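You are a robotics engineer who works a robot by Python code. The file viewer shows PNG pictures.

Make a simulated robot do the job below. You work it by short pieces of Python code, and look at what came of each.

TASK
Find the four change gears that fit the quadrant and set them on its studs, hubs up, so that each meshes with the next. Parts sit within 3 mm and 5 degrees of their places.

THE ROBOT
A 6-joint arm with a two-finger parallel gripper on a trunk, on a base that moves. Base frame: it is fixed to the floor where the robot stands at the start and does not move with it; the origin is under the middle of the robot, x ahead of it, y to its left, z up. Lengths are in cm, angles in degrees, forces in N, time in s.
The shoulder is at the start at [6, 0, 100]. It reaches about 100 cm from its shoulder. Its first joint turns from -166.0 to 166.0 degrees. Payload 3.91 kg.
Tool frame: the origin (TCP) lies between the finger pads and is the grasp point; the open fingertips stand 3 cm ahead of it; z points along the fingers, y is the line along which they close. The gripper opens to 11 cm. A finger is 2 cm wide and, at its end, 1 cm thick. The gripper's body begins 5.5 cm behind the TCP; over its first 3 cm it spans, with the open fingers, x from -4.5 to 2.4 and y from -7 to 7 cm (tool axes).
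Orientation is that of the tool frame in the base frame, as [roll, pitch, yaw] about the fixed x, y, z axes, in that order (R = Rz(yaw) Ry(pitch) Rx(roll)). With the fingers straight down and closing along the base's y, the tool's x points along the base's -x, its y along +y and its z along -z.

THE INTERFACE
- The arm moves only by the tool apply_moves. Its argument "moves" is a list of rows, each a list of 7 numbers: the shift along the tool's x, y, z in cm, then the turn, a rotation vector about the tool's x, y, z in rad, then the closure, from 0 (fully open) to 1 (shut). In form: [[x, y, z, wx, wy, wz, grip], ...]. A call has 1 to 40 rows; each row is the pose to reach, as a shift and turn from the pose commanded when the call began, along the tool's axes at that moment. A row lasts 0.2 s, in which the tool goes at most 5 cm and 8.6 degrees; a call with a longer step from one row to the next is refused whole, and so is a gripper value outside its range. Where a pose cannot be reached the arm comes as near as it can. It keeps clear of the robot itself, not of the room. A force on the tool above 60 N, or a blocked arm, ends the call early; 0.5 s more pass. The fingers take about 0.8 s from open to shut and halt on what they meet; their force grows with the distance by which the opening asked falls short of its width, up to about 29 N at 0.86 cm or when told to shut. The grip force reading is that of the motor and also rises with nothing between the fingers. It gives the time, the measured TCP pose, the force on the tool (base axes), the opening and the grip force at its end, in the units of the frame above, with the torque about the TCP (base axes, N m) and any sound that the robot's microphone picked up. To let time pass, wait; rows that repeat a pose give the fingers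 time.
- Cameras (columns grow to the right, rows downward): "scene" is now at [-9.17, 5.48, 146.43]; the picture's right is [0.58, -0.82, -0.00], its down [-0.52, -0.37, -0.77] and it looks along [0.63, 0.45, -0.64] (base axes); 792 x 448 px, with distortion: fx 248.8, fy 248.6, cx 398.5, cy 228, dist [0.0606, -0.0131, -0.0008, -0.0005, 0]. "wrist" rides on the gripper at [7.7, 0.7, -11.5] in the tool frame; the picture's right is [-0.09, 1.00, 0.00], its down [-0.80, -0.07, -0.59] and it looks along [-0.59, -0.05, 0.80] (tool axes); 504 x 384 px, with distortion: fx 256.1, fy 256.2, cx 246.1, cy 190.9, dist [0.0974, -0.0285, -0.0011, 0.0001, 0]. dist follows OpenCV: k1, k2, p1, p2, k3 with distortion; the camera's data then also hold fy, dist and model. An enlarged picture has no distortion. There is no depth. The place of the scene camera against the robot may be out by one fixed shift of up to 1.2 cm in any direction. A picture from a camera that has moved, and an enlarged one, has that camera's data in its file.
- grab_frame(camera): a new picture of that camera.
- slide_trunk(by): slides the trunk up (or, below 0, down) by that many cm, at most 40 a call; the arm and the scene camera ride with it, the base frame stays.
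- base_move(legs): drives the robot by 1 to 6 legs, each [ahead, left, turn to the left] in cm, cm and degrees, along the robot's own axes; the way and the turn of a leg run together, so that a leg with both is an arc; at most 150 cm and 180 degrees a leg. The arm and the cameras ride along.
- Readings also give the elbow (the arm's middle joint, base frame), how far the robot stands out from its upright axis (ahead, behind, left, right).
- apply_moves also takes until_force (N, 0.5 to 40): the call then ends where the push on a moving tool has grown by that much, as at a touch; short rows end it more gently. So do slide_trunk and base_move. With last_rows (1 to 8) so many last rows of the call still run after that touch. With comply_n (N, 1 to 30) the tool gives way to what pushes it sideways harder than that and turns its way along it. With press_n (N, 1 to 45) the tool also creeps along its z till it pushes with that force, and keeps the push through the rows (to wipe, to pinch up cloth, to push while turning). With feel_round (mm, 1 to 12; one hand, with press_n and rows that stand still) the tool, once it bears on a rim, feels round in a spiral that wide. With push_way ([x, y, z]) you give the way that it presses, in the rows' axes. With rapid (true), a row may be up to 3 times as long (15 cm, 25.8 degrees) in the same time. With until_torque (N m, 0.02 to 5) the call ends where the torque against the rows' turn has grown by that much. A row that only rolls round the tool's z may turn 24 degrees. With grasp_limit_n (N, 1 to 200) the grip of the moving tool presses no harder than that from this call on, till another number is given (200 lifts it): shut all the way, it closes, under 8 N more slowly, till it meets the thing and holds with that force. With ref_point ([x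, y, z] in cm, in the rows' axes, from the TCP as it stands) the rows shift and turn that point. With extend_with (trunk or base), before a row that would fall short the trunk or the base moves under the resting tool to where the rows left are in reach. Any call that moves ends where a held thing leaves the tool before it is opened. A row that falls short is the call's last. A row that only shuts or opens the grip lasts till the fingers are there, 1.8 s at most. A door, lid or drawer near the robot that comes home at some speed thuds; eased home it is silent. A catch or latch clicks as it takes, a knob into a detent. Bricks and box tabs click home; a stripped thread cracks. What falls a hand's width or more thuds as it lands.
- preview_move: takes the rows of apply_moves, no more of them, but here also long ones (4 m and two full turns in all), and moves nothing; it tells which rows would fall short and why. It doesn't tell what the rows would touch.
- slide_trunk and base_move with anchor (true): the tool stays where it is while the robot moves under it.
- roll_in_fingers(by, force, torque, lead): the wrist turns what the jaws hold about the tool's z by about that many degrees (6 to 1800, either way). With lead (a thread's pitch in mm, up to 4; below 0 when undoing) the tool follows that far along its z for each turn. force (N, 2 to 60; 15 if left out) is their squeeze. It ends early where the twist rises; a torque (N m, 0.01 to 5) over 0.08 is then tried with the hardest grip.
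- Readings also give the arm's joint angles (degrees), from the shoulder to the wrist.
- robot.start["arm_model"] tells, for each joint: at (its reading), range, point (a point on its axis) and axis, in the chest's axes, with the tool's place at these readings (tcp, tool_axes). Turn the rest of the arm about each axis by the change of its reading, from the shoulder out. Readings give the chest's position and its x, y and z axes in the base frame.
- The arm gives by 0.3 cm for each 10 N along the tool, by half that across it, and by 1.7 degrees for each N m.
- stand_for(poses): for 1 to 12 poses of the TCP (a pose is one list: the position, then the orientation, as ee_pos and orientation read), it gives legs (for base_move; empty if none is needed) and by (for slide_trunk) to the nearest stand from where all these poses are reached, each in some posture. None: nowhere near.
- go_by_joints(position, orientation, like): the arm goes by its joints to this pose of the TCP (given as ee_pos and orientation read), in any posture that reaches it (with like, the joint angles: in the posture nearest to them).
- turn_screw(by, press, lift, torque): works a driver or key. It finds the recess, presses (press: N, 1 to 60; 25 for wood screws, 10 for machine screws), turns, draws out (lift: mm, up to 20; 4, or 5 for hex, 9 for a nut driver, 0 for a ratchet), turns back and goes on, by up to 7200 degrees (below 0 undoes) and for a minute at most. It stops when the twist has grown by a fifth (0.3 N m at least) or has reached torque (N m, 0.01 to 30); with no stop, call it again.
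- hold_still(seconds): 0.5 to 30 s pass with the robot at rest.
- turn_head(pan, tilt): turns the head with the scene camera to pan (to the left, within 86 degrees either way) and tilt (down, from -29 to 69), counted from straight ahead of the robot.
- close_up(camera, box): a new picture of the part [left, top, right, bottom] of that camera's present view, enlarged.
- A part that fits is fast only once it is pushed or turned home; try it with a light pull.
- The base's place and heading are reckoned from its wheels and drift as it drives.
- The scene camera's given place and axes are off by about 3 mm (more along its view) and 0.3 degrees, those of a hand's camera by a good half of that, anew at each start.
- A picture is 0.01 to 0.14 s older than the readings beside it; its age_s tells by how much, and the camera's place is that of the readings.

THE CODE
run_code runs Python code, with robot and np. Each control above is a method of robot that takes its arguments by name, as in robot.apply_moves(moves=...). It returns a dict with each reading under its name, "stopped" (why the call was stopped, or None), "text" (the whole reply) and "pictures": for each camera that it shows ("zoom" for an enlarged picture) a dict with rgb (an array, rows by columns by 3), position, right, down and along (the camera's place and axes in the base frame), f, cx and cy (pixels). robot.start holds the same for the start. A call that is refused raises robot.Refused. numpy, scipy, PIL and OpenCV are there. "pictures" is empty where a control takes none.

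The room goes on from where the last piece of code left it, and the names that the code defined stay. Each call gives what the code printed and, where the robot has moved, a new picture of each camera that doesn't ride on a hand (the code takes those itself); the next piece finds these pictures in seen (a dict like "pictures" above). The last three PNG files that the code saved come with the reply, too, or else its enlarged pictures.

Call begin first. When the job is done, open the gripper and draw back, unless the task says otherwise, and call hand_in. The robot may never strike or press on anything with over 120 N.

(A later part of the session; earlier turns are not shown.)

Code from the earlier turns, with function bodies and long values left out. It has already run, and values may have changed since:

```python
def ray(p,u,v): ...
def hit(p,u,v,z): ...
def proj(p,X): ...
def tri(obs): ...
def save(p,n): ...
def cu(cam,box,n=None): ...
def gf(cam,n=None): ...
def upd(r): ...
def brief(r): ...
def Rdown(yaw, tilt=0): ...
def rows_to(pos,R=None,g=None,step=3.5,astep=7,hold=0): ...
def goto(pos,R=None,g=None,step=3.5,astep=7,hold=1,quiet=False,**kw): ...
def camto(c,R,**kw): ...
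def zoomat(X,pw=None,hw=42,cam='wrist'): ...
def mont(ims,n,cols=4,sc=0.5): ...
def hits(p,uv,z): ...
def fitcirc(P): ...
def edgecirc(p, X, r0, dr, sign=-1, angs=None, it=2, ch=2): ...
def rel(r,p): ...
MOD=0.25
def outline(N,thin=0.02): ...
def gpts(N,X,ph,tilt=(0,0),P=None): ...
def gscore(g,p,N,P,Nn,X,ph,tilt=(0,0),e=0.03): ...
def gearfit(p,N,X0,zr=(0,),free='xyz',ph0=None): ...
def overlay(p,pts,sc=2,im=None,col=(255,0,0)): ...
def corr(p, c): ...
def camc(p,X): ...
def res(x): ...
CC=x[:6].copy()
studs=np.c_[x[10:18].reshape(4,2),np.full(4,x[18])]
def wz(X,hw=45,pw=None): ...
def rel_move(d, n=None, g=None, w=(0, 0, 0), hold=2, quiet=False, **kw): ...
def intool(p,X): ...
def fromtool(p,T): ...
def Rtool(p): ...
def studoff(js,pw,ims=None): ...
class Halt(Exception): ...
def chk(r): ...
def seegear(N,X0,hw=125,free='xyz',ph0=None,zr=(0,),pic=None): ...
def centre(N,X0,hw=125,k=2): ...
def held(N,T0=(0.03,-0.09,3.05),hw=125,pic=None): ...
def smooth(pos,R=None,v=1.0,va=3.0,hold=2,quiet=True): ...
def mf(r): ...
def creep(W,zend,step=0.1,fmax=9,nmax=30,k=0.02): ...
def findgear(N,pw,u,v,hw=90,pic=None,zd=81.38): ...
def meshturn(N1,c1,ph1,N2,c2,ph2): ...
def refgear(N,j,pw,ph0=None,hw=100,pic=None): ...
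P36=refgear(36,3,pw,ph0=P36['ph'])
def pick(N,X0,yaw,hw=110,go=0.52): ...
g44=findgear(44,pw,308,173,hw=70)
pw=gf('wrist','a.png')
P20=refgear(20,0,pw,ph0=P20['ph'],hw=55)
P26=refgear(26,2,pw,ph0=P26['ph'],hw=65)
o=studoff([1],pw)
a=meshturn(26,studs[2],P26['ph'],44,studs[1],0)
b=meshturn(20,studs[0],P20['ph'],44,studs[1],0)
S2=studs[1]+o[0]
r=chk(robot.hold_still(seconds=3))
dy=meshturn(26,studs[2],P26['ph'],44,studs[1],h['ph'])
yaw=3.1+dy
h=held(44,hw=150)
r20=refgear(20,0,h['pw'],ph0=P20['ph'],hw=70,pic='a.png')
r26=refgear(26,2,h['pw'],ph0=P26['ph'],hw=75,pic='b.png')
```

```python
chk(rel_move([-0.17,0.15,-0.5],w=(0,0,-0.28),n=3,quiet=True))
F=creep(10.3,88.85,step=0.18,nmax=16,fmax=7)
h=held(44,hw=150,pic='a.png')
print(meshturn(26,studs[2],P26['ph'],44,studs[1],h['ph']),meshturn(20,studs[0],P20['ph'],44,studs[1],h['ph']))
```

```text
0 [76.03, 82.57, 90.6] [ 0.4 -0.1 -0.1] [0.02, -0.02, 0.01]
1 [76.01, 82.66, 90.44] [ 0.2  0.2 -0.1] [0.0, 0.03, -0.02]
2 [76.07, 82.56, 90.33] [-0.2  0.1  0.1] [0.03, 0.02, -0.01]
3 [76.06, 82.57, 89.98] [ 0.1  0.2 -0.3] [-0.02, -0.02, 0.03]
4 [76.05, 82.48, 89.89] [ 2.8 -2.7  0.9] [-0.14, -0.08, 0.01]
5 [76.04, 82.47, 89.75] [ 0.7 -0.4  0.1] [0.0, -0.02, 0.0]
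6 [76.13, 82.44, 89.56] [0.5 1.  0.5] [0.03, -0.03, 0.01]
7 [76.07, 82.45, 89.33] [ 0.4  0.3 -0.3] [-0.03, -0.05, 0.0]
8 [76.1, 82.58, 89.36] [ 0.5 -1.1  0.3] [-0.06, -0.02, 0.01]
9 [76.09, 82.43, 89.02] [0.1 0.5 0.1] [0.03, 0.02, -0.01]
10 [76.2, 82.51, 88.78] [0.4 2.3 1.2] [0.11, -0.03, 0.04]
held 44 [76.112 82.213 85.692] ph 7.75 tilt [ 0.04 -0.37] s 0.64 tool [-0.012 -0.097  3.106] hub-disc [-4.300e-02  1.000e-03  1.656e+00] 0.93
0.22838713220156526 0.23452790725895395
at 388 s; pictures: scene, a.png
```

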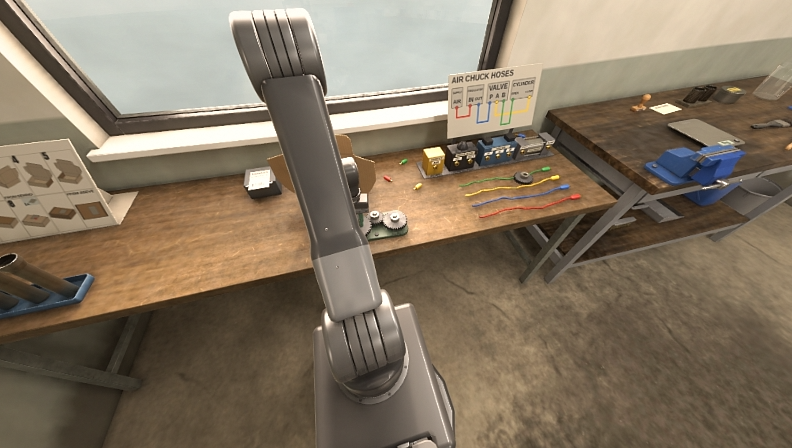

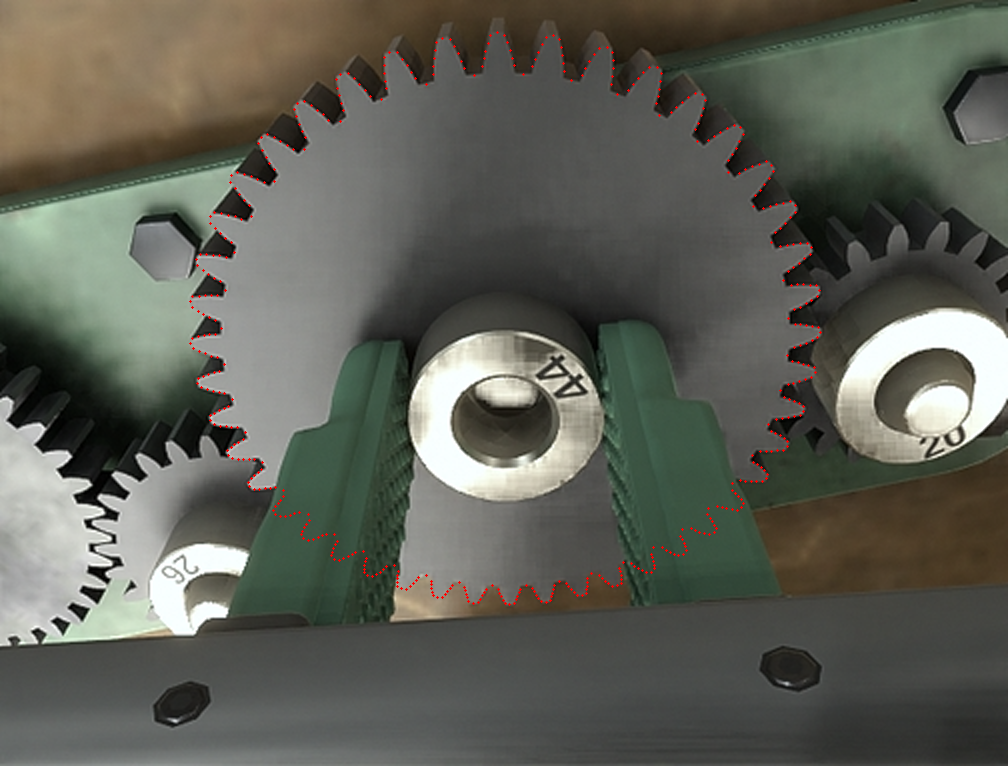

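```python
chk(rel_move([0,0,0],w=(0,0,0.12),n=1,quiet=True))
F=creep(10.3,86.3,step=0.16,nmax=18,fmax=8)
h=held(44,hw=150,pic='a.png')
r36=refgear(36,3,h['pw'],ph0=P36['ph'],hw=90)
print(h['X'][2]-r36['X'][2])
```

```text
0 [76.04, 82.41, 88.57] [0.2 0.2 0.2] [0.01, -0.01, 0.01]
1 [76.14, 82.46, 88.47] [-1.7 -0.6 -0.2] [0.02, 0.06, 0.02]
2 [76.08, 82.46, 88.45] [-0.3 -1.3  0.4] [-0.02, 0.02, -0.02]
3 [76.14, 82.46, 88.2] [ 0.3 -0.5 -0.2] [0.0, 0.0, 0.02]
4 [76.12, 82.55, 87.92] [ 0.1 -1.2 -0.2] [-0.03, 0.01, 0.0]
5 [76.07, 82.45, 87.79] [0.1 0.4 0.2] [0.02, -0.01, 0.03]
6 [76.09, 82.51, 87.63] [ 0.4  0.8 -0.2] [0.03, -0.01, 0.0]
7 [76.13, 82.47, 87.43] [ 0.4 -0.   0.1] [0.01, -0.01, 0.02]
8 [75.99, 82.54, 87.53] [ 0.4 -0.9  0.6] [-0.05, -0.02, 0.0]
9 [76.11, 82.47, 87.33] [0.6 0.9 0.3] [0.02, -0.04, 0.04]
10 [76.05, 82.54, 87.11] [ 0.2 -0.2  0. ] [-0.01, -0.02, 0.03]
11 [76.19, 82.55, 86.87] [-1.7 -0.4  0.8] [-0.03, 0.04, 0.01]
12 [76.15, 82.56, 86.87] [ 2.1 -1.   5.4] [-0.01, 0.0, 0.02]
13 [76.16, 82.56, 86.87] [ 1.2 -0.8  7.2] [0.01, 0.01, 0.01]
14 [76.17, 82.55, 86.87] [-1.7  1.8  9.4] [-0.04, 0.05, -0.03]
15 [76.17, 82.55, 86.87] [-2.1  2.   9.3] [0.02, 0.05, 0.0]
16 [76.17, 82.55, 86.87] [-2.4 -0.6  9.5] [0.03, 0.03, -0.01]
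17 [76.17, 82.55, 86.87] [ 0.2 -1.1  8.9] [0.04, 0.04, 0.02]
held 44 [76.1   82.262 83.913] ph 7.82 tilt [-0.23 -0.29] s 0.64 tool [-0.012 -0.097  3.112] hub-disc [-0.038  0.006  1.663] 0.93
ref 36 [-0.048  0.102  0.144] ph 0.1 s 0.5
-0.06100658337916798
at 409 s; pictures: scene, a.png
```

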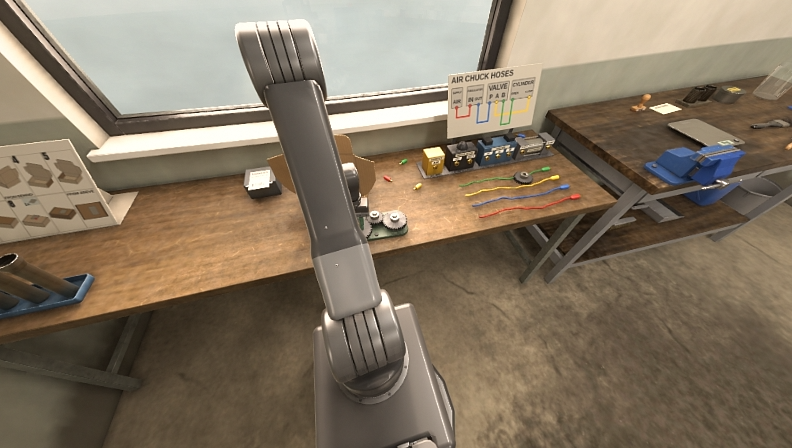

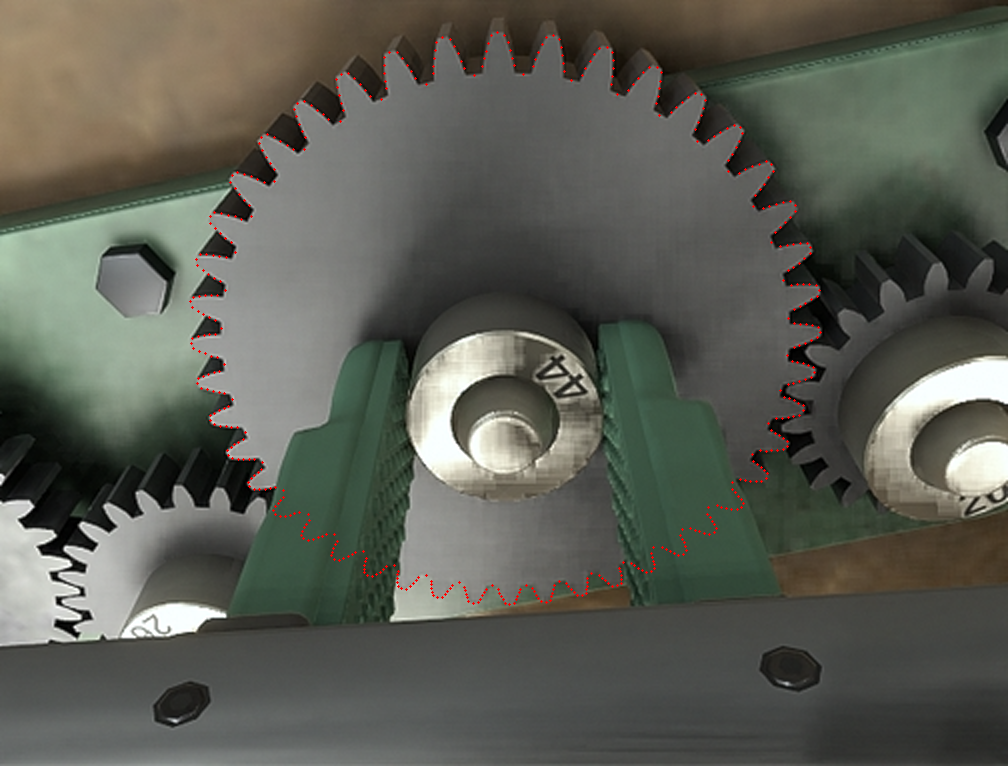

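```python
rel_move([0,0,0],g=0.55,hold=4,quiet=True)
chk(rel_move([0,0,5],n=5,quiet=True))
chk(goto([77.5,78,98],Rdown(5,5),g=0.0,hold=5,quiet=True))
pw=gf('wrist')
fin=[]
for N,j,p0_,hw in [(20,0,P20['ph'],55),(44,1,h['ph'],95),(26,2,P26['ph'],60),(36,3,P36['ph'],80)]:
    rf=refgear(N,j,pw,ph0=p0_,hw=hw); X,ph,t,s=gearfit(rf['z'],N,rf['X'],free='xyzt',ph0=rf['ph']); fin.append((N,X,ph)); print(N,X.round(2),'tilt',np.degrees(t).round(1),round(s,2))
for a,b in zip(fin,fin[1:]): print(a[0],b[0],round(np.linalg.norm(a[1][:2]-b[1][:2]),2),(a[0]+b[0])*MOD/2,round(meshturn(a[0],a[1],a[2],b[0],b[1],b[2]),2))
ims=[wz((a[1]*b[0]+b[1]*a[0])/(a[0]+b[0]),hw=42,pw=pw)['rgb'] for a,b in zip(fin,fin[1:])]
ims.append(cu('wrist',[80,0,440,230])['rgb'])
mont(ims,'a.png',cols=2,sc=1)
```

```text
ref 20 [ 0.023  0.171 -0.198] ph 12.37 s 0.73
20 [76.79 90.46 83.66] tilt [-0.3  0.7] 0.73
ref 44 [ 0.037  0.182 -0.111] ph 8.01 s 0.88
44 [76.12 82.41 83.71] tilt [-0.  -0.2] 0.88
ref 26 [ 0.047  0.214 -0.204] ph 1.39 s 0.83
26 [82.04 75.78 83.52] tilt [-0.3 -0.9] 0.83
ref 36 [ 0.062  0.205 -0.184] ph 0.25 s 0.8
36 [80.52 68.08 83.62] tilt [-0.1 -0.3] 0.8
20 44 8.07 8.0 -0.1
44 26 8.89 8.75 0.81
26 36 7.86 7.75 -0.43
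at 415 s; pictures: scene, a.png
```

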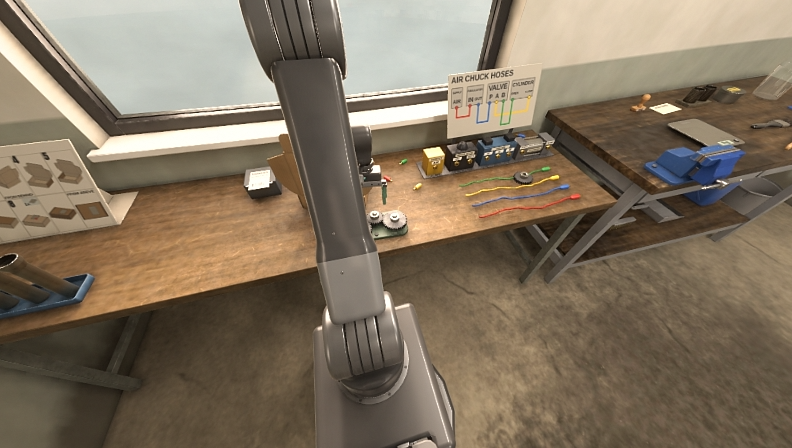

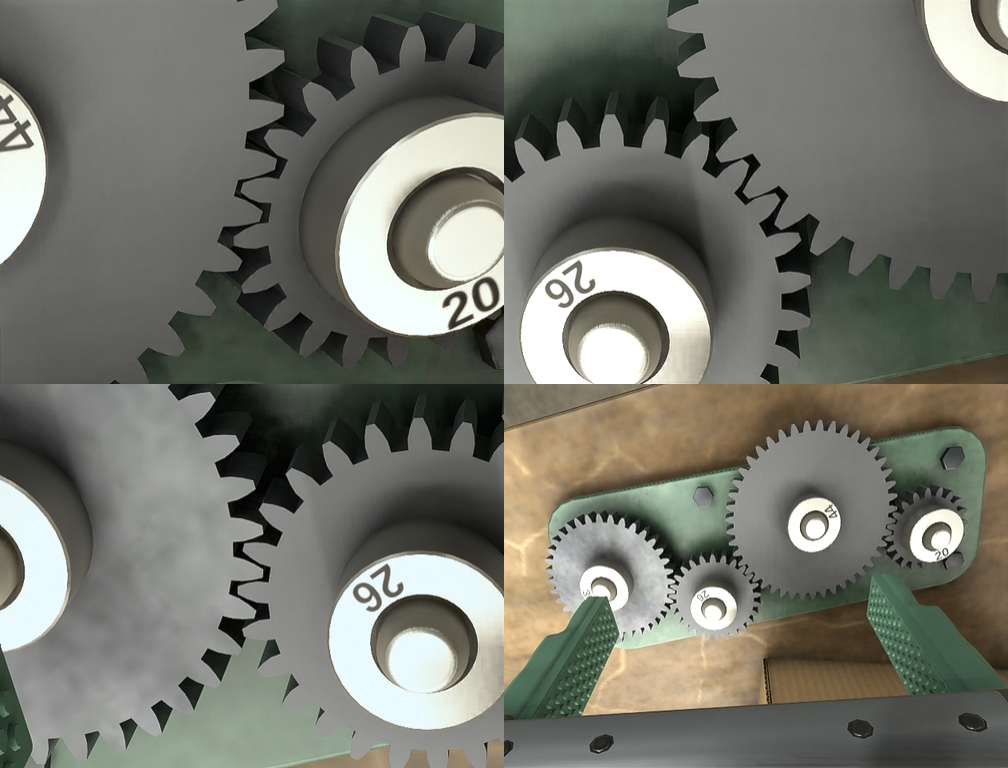

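```python
chk(goto([70,80,106],Rdown(10,0),quiet=True))
chk(goto([55,112,112],Rdown(25,0),hold=3))
robot.hold_still(seconds=2)
sc=gf('scene'); u,v=proj(sc,[79,79,83])[0]
cu('scene',[u-66,v-37,u+66,v+37],'a.png')
cu('scene',[230,100,620,260],'b.png')
```

```text
pos [55.2, 112.09, 112.16] ori [-180.0, 0.1, -155.0] F [-0.6, -0.1, 0.0] T [0.0, -0.03, 0.02] gap 10.99 gf 0.0 stop None j [-52.6, 24.0, 0.0, 88.7, -0.1, 67.1, 40.8]
['mean force: [-0.06, 0.04, 0.08]', "joints allow a turn about the tool's z of: [130.0, -210.0]"]
at 422 s; pictures: scene, a.png, b.png
```

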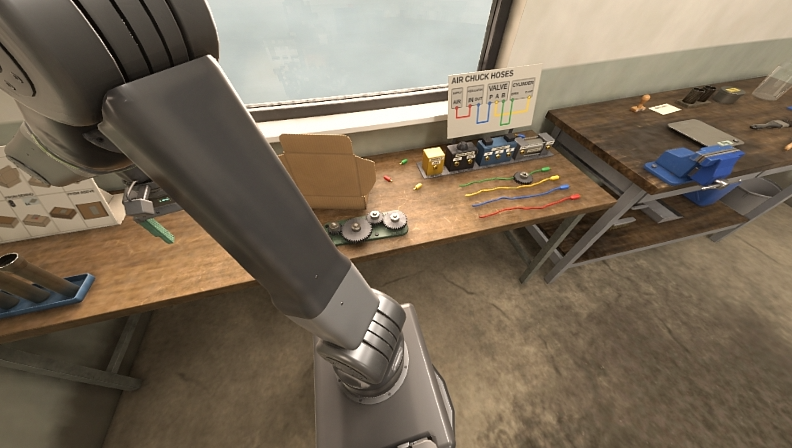

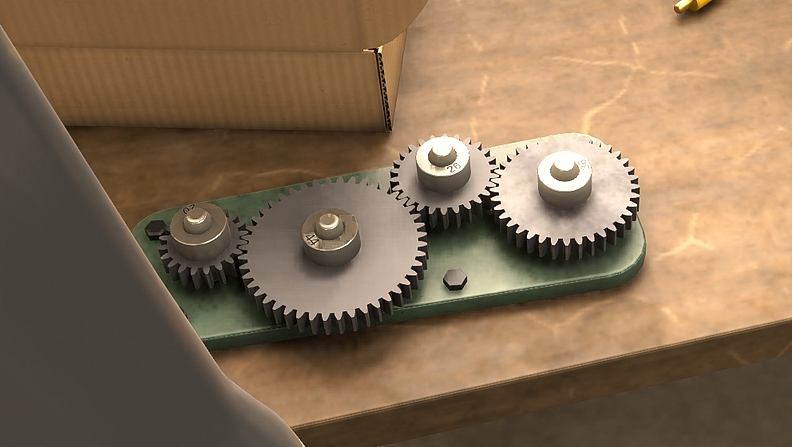

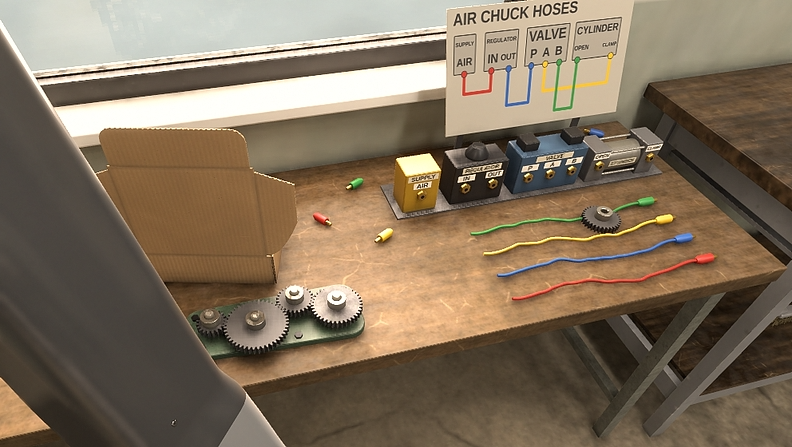

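Request:
hand_in()

```text
Handed in.
```

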